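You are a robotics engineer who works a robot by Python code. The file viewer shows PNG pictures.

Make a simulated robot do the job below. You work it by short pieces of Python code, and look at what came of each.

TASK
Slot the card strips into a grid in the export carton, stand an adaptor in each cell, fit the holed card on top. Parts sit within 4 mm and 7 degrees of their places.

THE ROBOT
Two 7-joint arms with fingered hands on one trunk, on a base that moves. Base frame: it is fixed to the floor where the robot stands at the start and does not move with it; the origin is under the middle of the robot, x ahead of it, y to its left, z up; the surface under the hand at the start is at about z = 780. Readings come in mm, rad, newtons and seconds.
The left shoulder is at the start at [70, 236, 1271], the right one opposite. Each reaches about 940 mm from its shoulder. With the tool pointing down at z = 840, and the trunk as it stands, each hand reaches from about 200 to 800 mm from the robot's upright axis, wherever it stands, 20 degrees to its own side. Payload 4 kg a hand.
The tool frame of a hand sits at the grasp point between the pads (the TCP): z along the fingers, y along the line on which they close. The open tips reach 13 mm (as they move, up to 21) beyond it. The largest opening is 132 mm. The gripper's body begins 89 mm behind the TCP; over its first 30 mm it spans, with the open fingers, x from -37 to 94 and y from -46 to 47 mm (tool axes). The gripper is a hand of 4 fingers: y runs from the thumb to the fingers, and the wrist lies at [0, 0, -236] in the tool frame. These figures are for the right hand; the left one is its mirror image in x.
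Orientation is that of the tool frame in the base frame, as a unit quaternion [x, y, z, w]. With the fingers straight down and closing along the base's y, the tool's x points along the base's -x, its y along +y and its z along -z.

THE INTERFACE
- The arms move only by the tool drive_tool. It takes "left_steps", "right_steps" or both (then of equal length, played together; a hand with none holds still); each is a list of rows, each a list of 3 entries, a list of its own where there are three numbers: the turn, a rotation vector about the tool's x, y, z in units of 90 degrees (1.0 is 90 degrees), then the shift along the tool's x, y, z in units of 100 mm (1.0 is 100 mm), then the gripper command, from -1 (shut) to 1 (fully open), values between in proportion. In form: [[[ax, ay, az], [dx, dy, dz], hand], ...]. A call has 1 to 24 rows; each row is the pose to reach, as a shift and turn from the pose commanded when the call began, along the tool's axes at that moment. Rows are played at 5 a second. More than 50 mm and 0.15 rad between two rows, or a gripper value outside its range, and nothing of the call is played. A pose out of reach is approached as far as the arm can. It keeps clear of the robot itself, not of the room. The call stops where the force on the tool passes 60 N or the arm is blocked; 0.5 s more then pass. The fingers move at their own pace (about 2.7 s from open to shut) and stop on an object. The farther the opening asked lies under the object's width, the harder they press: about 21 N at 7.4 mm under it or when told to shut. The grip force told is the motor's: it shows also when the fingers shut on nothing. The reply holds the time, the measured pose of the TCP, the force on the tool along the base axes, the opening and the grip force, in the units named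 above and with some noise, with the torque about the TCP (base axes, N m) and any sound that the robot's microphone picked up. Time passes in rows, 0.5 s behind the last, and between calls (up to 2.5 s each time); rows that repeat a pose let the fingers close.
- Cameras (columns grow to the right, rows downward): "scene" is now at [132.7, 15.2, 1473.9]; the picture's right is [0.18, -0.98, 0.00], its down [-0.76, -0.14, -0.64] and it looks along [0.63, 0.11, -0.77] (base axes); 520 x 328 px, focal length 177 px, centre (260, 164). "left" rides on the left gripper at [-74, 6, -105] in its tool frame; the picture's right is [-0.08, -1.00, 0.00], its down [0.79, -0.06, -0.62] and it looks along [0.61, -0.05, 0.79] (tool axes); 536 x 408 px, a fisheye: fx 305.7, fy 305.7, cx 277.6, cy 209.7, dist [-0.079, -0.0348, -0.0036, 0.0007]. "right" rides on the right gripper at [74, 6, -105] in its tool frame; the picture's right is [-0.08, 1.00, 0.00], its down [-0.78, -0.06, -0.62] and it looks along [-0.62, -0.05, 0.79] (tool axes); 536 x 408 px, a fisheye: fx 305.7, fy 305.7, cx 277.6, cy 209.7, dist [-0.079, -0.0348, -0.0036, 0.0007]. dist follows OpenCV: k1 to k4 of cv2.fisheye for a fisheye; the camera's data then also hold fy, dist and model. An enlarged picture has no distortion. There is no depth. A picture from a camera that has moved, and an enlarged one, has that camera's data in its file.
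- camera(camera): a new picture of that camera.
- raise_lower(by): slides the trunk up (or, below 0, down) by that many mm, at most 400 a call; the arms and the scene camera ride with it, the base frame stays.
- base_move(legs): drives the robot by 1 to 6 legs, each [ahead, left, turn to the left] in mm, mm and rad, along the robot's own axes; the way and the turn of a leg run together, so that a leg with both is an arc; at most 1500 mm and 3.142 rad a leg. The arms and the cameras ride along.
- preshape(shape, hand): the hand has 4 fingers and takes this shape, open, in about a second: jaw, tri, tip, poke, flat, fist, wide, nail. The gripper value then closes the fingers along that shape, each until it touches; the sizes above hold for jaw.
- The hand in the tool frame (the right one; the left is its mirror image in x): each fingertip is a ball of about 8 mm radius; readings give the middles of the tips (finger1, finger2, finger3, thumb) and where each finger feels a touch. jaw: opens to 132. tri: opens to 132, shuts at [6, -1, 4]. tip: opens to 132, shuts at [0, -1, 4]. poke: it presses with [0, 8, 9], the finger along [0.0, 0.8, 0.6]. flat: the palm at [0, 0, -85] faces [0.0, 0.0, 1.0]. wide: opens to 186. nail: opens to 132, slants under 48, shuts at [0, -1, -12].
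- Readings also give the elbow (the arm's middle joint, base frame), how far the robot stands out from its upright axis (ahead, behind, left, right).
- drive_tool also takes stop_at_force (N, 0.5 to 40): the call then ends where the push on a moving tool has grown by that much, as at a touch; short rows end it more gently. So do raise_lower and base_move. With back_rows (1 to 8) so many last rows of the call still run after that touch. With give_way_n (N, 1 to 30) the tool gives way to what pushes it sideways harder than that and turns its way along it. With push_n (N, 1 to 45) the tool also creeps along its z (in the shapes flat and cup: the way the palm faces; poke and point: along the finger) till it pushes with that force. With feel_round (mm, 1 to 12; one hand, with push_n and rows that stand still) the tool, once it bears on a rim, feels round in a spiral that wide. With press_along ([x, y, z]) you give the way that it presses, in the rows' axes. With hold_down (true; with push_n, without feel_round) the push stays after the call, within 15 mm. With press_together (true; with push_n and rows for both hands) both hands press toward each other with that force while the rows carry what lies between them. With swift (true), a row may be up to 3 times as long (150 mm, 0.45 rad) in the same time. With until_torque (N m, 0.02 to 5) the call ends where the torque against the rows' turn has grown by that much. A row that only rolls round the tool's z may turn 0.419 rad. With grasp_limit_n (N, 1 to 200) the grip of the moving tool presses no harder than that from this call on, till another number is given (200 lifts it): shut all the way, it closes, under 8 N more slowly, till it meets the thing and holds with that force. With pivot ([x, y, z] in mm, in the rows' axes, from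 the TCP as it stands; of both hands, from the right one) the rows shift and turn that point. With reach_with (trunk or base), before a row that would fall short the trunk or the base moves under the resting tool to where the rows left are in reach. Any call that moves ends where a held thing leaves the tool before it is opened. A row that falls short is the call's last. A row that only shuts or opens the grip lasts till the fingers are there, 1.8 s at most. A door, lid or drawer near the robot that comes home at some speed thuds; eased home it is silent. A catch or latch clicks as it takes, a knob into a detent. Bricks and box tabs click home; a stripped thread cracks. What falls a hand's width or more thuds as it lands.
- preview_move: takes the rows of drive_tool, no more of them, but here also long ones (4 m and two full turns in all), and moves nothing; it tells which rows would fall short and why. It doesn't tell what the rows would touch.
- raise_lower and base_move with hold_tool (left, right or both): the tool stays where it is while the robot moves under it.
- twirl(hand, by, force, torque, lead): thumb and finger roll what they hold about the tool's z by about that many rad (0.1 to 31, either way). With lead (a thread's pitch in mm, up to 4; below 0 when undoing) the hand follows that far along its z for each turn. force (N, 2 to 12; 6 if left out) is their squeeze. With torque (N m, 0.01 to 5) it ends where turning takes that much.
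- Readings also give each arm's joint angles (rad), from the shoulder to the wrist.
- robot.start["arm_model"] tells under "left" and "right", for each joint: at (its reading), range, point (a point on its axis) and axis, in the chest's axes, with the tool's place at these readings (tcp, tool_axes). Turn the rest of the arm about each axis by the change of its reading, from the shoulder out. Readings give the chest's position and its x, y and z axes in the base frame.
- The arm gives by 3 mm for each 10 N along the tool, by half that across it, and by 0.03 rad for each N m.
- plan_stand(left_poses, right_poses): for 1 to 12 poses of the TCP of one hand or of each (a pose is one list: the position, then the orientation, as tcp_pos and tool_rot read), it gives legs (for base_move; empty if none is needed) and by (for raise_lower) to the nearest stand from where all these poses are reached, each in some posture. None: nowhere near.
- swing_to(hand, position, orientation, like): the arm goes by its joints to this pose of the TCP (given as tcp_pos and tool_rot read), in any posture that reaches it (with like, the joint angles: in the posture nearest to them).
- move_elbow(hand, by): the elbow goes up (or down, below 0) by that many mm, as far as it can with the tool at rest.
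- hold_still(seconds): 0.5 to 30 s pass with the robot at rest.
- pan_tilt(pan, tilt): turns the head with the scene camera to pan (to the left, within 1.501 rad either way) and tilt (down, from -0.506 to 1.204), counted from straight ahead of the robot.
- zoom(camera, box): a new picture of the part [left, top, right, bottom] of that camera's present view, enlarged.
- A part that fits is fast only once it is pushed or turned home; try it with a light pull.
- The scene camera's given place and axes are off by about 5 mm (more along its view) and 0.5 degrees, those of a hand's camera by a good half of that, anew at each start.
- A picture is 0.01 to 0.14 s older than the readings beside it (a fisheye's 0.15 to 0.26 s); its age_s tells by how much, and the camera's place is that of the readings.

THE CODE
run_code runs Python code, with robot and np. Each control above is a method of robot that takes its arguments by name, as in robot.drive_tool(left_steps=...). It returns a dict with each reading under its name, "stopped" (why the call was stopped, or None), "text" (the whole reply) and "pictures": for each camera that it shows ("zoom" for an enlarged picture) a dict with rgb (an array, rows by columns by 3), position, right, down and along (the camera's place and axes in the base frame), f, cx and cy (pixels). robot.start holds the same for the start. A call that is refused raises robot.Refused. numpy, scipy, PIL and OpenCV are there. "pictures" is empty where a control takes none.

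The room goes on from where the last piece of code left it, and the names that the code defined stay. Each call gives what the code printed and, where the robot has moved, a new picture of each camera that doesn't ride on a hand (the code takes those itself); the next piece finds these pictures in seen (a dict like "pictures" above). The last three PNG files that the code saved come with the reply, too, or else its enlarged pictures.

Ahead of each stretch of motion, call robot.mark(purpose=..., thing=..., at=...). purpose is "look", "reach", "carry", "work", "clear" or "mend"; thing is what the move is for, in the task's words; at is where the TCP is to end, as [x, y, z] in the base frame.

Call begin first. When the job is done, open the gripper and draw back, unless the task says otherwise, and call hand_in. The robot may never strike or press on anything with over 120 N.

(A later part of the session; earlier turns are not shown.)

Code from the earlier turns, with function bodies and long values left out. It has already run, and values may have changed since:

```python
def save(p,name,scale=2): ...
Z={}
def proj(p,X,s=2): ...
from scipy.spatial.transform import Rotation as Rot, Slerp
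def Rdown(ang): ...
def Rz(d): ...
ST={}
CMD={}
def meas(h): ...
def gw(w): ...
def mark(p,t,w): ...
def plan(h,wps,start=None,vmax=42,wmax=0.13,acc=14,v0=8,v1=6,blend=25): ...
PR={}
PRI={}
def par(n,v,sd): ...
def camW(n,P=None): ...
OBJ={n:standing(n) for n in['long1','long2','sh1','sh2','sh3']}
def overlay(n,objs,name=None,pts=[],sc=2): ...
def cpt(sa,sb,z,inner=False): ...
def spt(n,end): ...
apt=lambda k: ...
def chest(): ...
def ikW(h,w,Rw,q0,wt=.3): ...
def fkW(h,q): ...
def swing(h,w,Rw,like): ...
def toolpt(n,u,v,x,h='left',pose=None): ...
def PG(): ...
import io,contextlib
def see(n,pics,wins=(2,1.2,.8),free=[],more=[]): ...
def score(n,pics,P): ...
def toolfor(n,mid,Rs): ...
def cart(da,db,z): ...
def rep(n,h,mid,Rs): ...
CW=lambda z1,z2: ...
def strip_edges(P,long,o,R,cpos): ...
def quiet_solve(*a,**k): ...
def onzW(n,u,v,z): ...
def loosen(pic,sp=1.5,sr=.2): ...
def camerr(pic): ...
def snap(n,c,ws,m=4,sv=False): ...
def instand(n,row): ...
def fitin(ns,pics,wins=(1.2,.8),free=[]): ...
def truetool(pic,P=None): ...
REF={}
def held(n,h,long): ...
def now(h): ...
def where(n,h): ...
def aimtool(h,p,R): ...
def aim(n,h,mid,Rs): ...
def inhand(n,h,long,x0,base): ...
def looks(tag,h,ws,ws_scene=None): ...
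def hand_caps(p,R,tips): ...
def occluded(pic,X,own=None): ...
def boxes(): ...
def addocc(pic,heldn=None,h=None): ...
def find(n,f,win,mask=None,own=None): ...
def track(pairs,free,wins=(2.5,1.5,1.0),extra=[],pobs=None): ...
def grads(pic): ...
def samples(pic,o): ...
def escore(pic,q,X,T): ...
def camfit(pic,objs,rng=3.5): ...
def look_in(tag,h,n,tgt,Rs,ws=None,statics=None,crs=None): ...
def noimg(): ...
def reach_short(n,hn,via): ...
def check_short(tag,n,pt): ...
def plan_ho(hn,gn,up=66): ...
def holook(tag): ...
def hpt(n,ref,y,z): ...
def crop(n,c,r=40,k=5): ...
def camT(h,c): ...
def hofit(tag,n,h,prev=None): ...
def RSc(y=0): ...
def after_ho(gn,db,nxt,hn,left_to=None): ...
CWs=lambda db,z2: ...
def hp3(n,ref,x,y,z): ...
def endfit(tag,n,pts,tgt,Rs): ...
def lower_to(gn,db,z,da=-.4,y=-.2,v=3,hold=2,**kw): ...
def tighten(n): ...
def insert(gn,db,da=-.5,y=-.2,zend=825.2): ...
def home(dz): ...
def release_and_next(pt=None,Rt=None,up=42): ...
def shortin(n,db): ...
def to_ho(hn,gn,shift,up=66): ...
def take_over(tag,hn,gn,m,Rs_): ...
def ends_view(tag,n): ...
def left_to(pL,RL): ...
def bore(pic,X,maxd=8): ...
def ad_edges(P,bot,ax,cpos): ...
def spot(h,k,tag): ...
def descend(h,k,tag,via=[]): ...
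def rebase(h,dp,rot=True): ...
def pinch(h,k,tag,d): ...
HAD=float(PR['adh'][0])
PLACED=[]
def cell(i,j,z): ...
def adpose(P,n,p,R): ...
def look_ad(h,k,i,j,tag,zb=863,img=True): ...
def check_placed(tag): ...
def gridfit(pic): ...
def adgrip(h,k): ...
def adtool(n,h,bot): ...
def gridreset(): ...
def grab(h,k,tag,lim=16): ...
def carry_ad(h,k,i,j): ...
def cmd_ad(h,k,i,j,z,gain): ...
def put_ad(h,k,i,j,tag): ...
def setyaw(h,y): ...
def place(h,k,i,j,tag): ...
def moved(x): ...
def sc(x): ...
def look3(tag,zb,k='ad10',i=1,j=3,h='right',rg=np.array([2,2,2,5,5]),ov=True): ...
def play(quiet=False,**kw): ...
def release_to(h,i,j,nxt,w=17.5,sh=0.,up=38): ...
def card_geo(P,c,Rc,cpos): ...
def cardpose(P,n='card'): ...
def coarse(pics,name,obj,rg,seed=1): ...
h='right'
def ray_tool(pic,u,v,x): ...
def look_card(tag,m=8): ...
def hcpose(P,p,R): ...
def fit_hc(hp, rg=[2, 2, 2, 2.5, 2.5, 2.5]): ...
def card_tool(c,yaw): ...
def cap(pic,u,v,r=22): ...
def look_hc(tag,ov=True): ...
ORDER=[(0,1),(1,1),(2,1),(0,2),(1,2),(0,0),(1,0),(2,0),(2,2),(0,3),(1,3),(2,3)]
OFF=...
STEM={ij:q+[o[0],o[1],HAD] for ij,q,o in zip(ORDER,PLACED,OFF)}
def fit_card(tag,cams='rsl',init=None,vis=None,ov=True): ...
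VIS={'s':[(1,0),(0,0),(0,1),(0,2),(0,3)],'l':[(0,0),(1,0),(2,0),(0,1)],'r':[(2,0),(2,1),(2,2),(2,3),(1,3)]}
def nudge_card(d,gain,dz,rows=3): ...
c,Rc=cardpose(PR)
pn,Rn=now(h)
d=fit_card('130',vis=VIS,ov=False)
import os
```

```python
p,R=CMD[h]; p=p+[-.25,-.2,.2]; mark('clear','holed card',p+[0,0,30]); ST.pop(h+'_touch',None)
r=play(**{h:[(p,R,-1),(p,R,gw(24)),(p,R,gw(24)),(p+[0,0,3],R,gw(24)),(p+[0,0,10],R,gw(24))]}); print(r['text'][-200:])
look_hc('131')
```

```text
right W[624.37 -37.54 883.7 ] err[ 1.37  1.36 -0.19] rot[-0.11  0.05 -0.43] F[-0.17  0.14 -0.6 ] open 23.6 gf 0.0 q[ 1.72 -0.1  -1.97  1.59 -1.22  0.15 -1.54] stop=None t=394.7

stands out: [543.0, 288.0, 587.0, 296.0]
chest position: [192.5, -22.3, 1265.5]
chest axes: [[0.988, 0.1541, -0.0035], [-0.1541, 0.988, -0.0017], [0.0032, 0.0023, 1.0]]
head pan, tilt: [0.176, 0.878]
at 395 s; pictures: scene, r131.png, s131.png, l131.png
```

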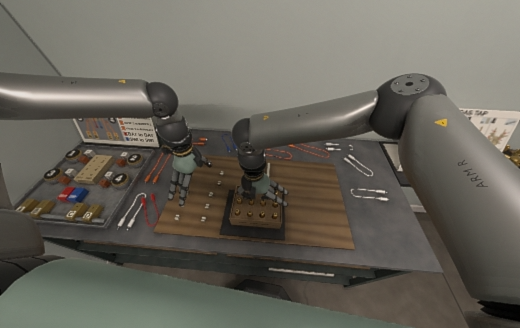

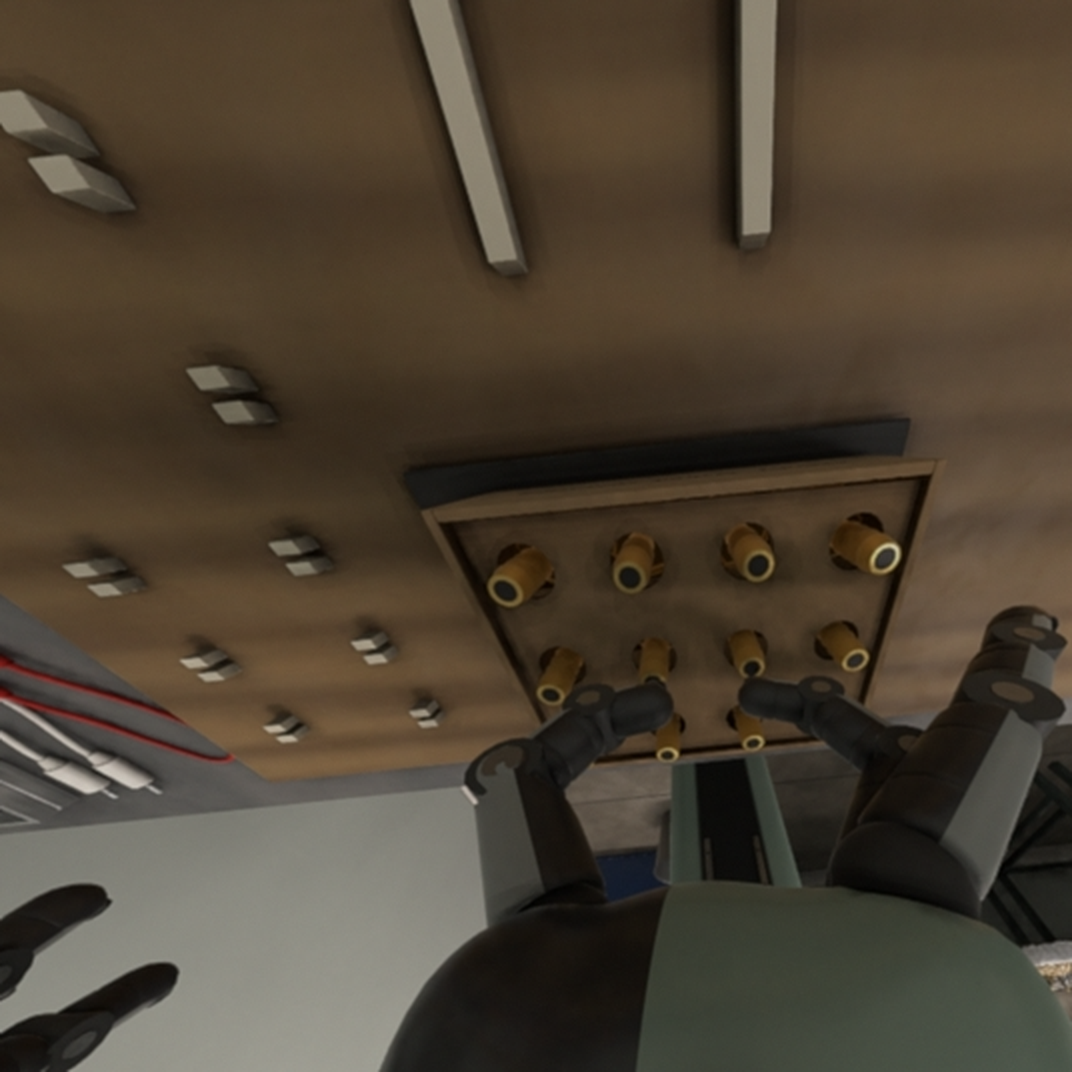

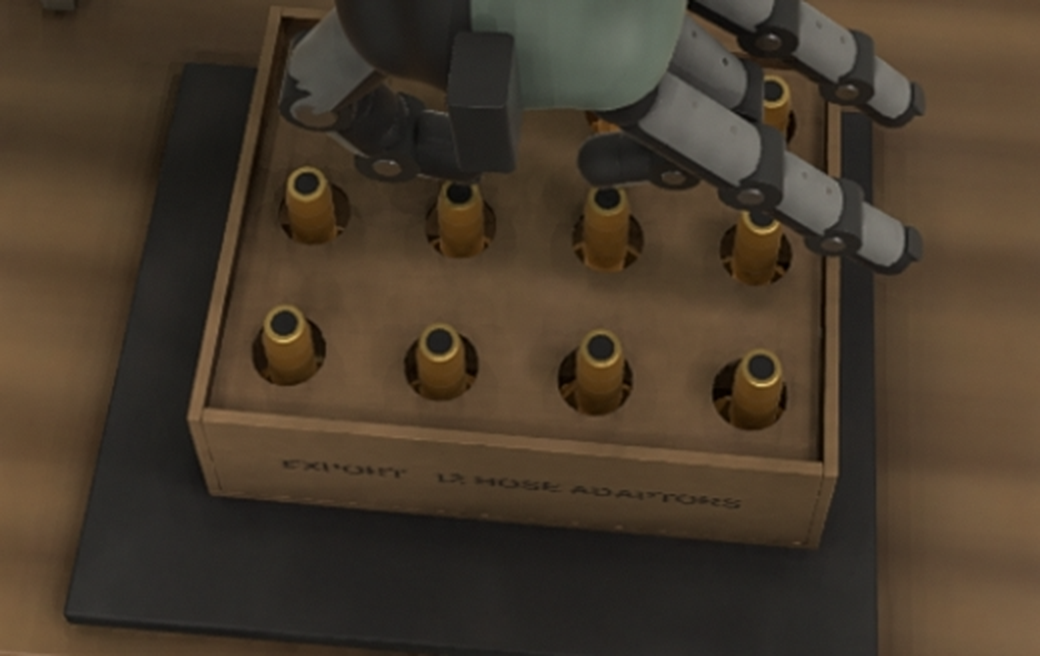

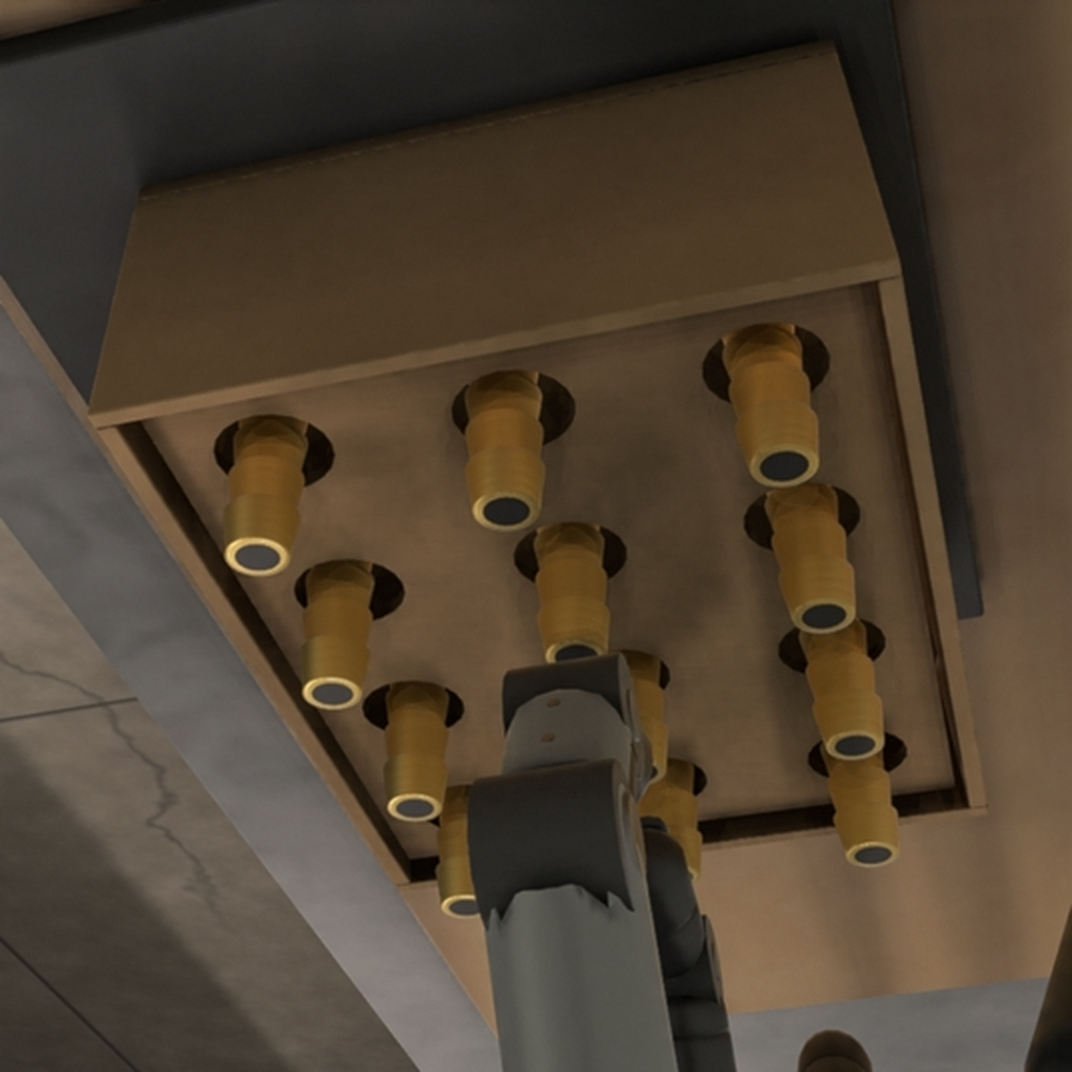

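```python
def fit_final(tag,cams='rsl'):
    pics=[c+tag for c in cams]; ca=PR['carton']
    par('card',[ca[0],ca[1],850,ca[2],0,0],[2,2,3,1,2,2])
    Rc=Rz(ca[2]); walls=[('w',cart(s*68,0,828),Rc,np.array([2,92.5,27.6])) for s in(-1,1)]+[('w',cart(0,s*90.5,828),Rc,np.array([70,2,27.6])) for s in(-1,1)]
    def holes_only(P,cpos):
        E,V=card_geo(P,*cardpose(P),cpos); V[:8]=False; V[9::2]=False; return E,V
    OBJ['cardh']=holes_only
    for p in pics:
        Z[p]['caps']+=[(X-[0,0,30],X,8.) for X in STEM.values()]
        Z[p]['boxes']=[('card',cart(0,0,848),Rc,np.array([66,88,2.]))]
        g=Z[p]['pg']
        if p[0]=='s':
            PR[g]=np.array([-.42,.15,-.1,-.02,-.02,.1]); PRI[g]=(PR[g].copy(),np.array([1,1,.5,.08,.08,.12]))
            with contextlib.redirect_stdout(io.StringIO()): track([(p,'carton')],[g],wins=(1.5,.8),pobs=[])
        else: camfit(p,['carton'])
        Z[p]['boxes']=walls
    coarse(pics,'card','cardh',[1.5,1.5,4,.8,2,2])
    track([(p,'cardh') for p in pics],['card'],wins=(1.,.7),pobs=[])
    print('card off the carton middle',PR['card']-[ca[0],ca[1],850,ca[2],0,0])
    for p in pics: overlay(p,['cardh'])
fit_final('131')
```

```text
camfit r131 [-0.92 -1.32  3.09] [-0.04  0.24 -0.  ] [('carton', 300)]
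camfit l131 [-0.61  1.43 -0.02] [ 0.11  0.05 -0.09] [('carton', 317)]
coarse card [622.29 -35.33 850.71  -0.53  -0.04  -0.15]
card [622.45 -34.93 850.88  -0.53  -0.03  -0.06] +- [0.05 0.08 0.08 0.06 0.07 0.1 ]
r131/cardh 100 0.87; s131/cardh 130 0.16; l131/cardh 148 0.12
card off the carton middle [-0.27 -0.15  0.88 -0.43 -0.03 -0.06]
at 395 s; pictures: r131_o.png, s131_o.png, l131_o.png
```

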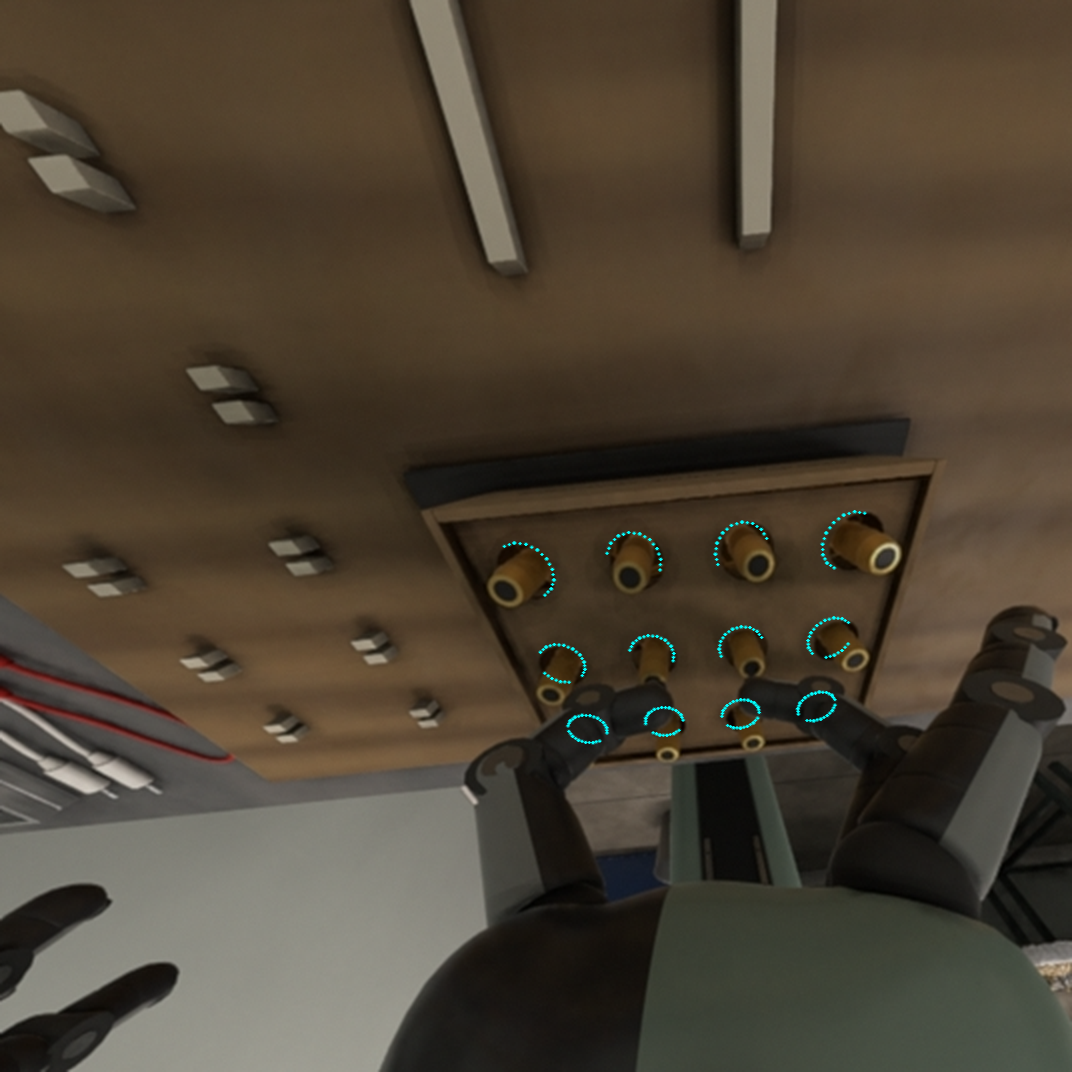

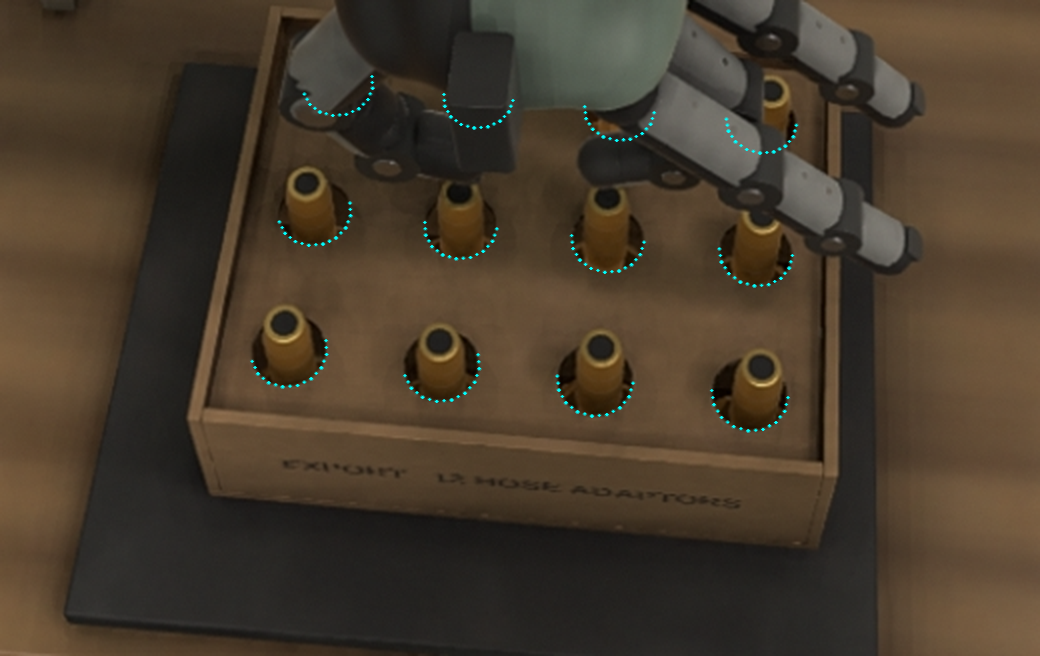

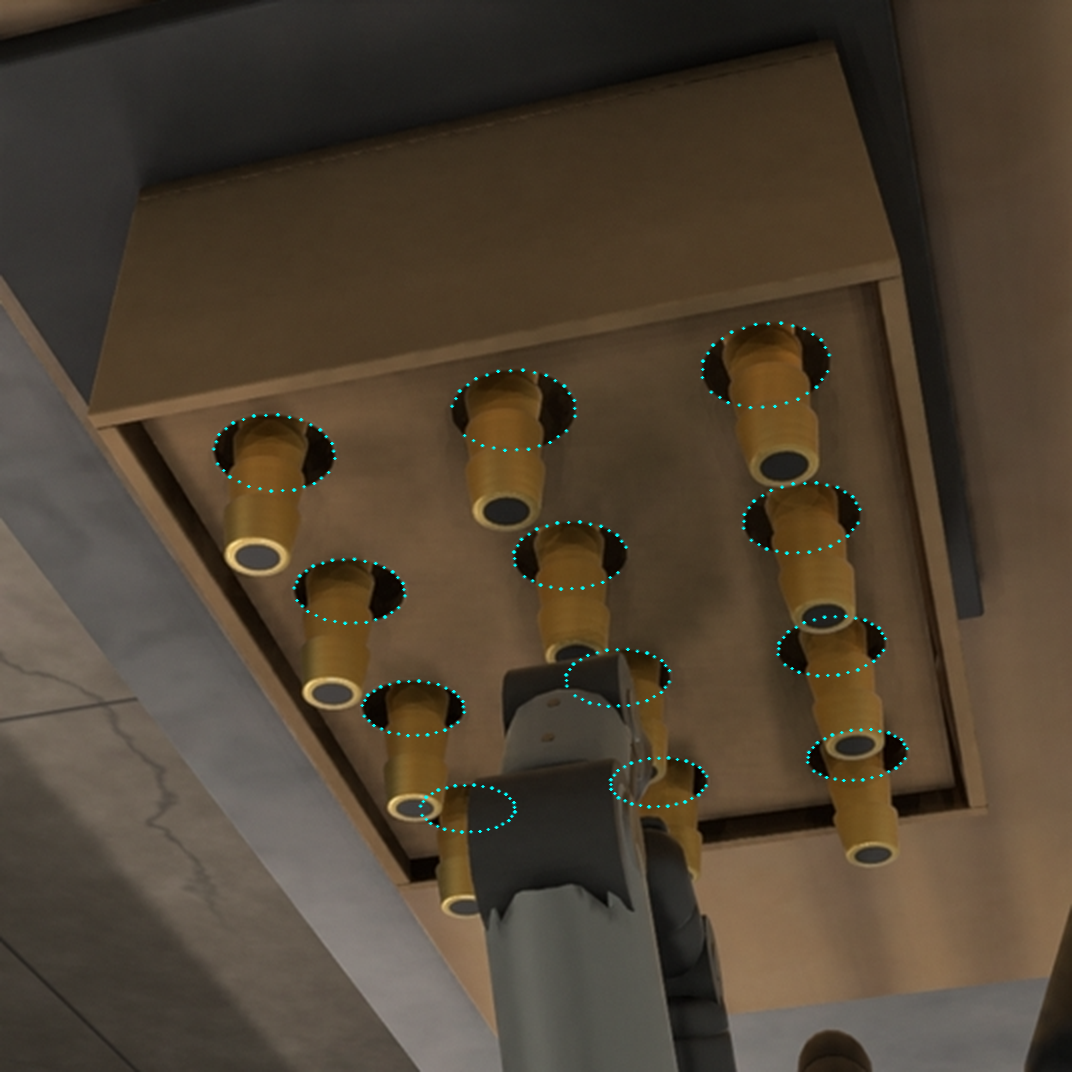

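```python
p,R=CMD[h]; goal=np.array([640.,-270,960]); mark('clear','holed card',goal)
seq=plan(h,[(p+[0,-5,45],None,gw(50),16),(goal,Rdown(255),1.,30)],blend=20,v0=6,v1=4,acc=10); print(len(seq))
play(**{h:seq+[seq[-1]]*2})
snap('s132','scene',CW(800,882),m=8); save(Z['s132'],'s132.png')
snap('l132','left',CW(800,882),m=8); save(Z['l132'],'l132.png')
snap('s132w','scene',[np.array([a,b,790.]) for a in(480,950) for b in(-520,480)],m=4); save(Z['s132w'],'s132w.png')
print(ST['left_opening'],ST['right_opening'])
```

```text
13
right W[ 640.82 -269.44  958.6 ] err[ 0.82  0.56 -1.4 ] rot[-0.22  0.06 -0.3 ] F[ 0.07 -0.12 -0.7 ] open 132.1 gf 0.1 q[ 1.96  0.58 -2.06  1.99 -1.2   0.18 -1.59] stop=None t=398.2
131.7 132.1
at 398 s; pictures: scene, s132.png, l132.png, s132w.png
```

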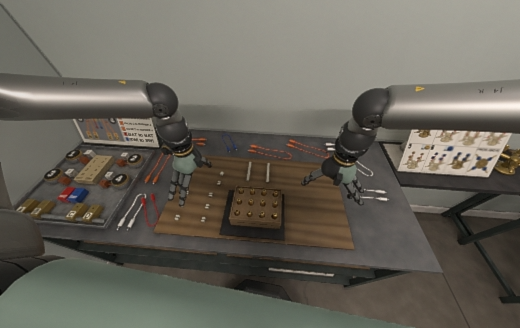

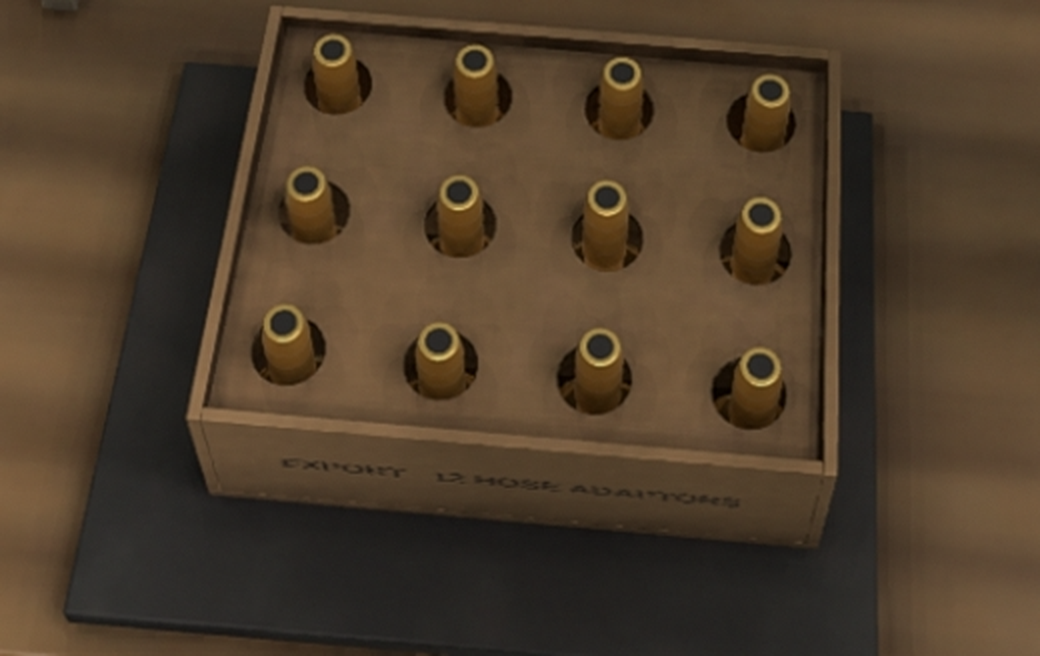

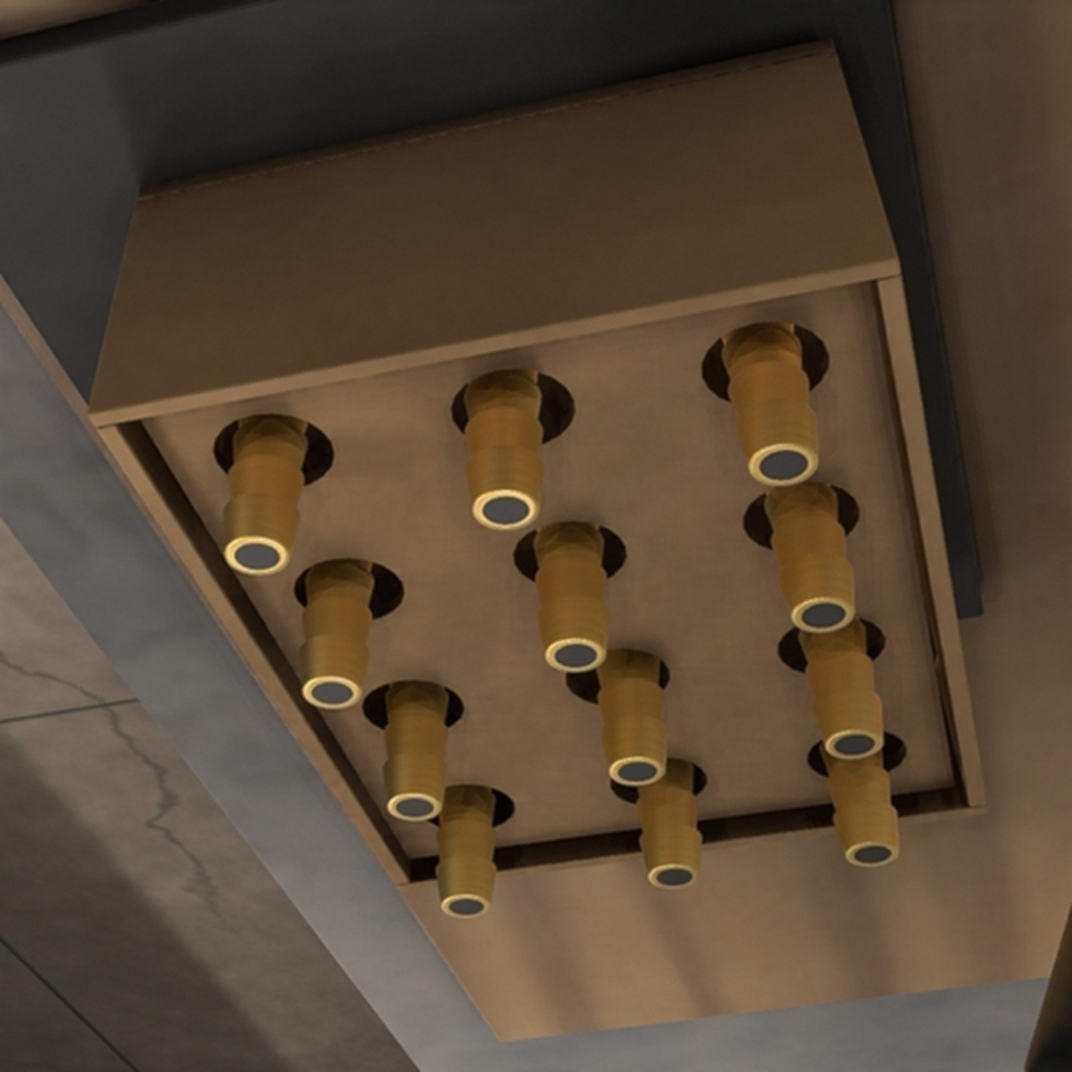

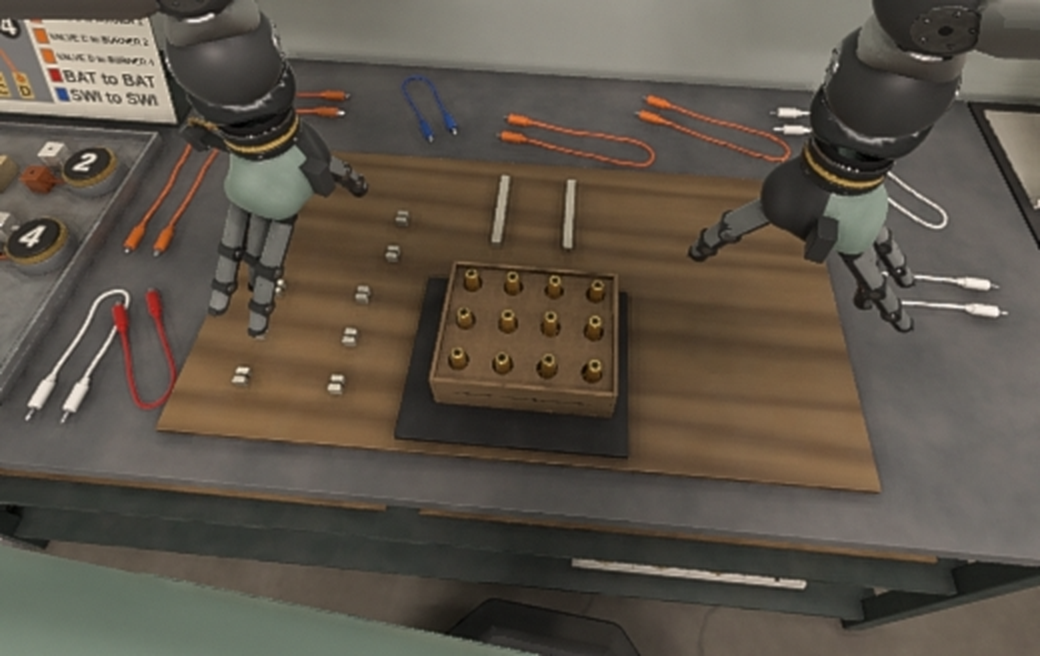

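Request:
hand_in()

```text
Handed in.
```

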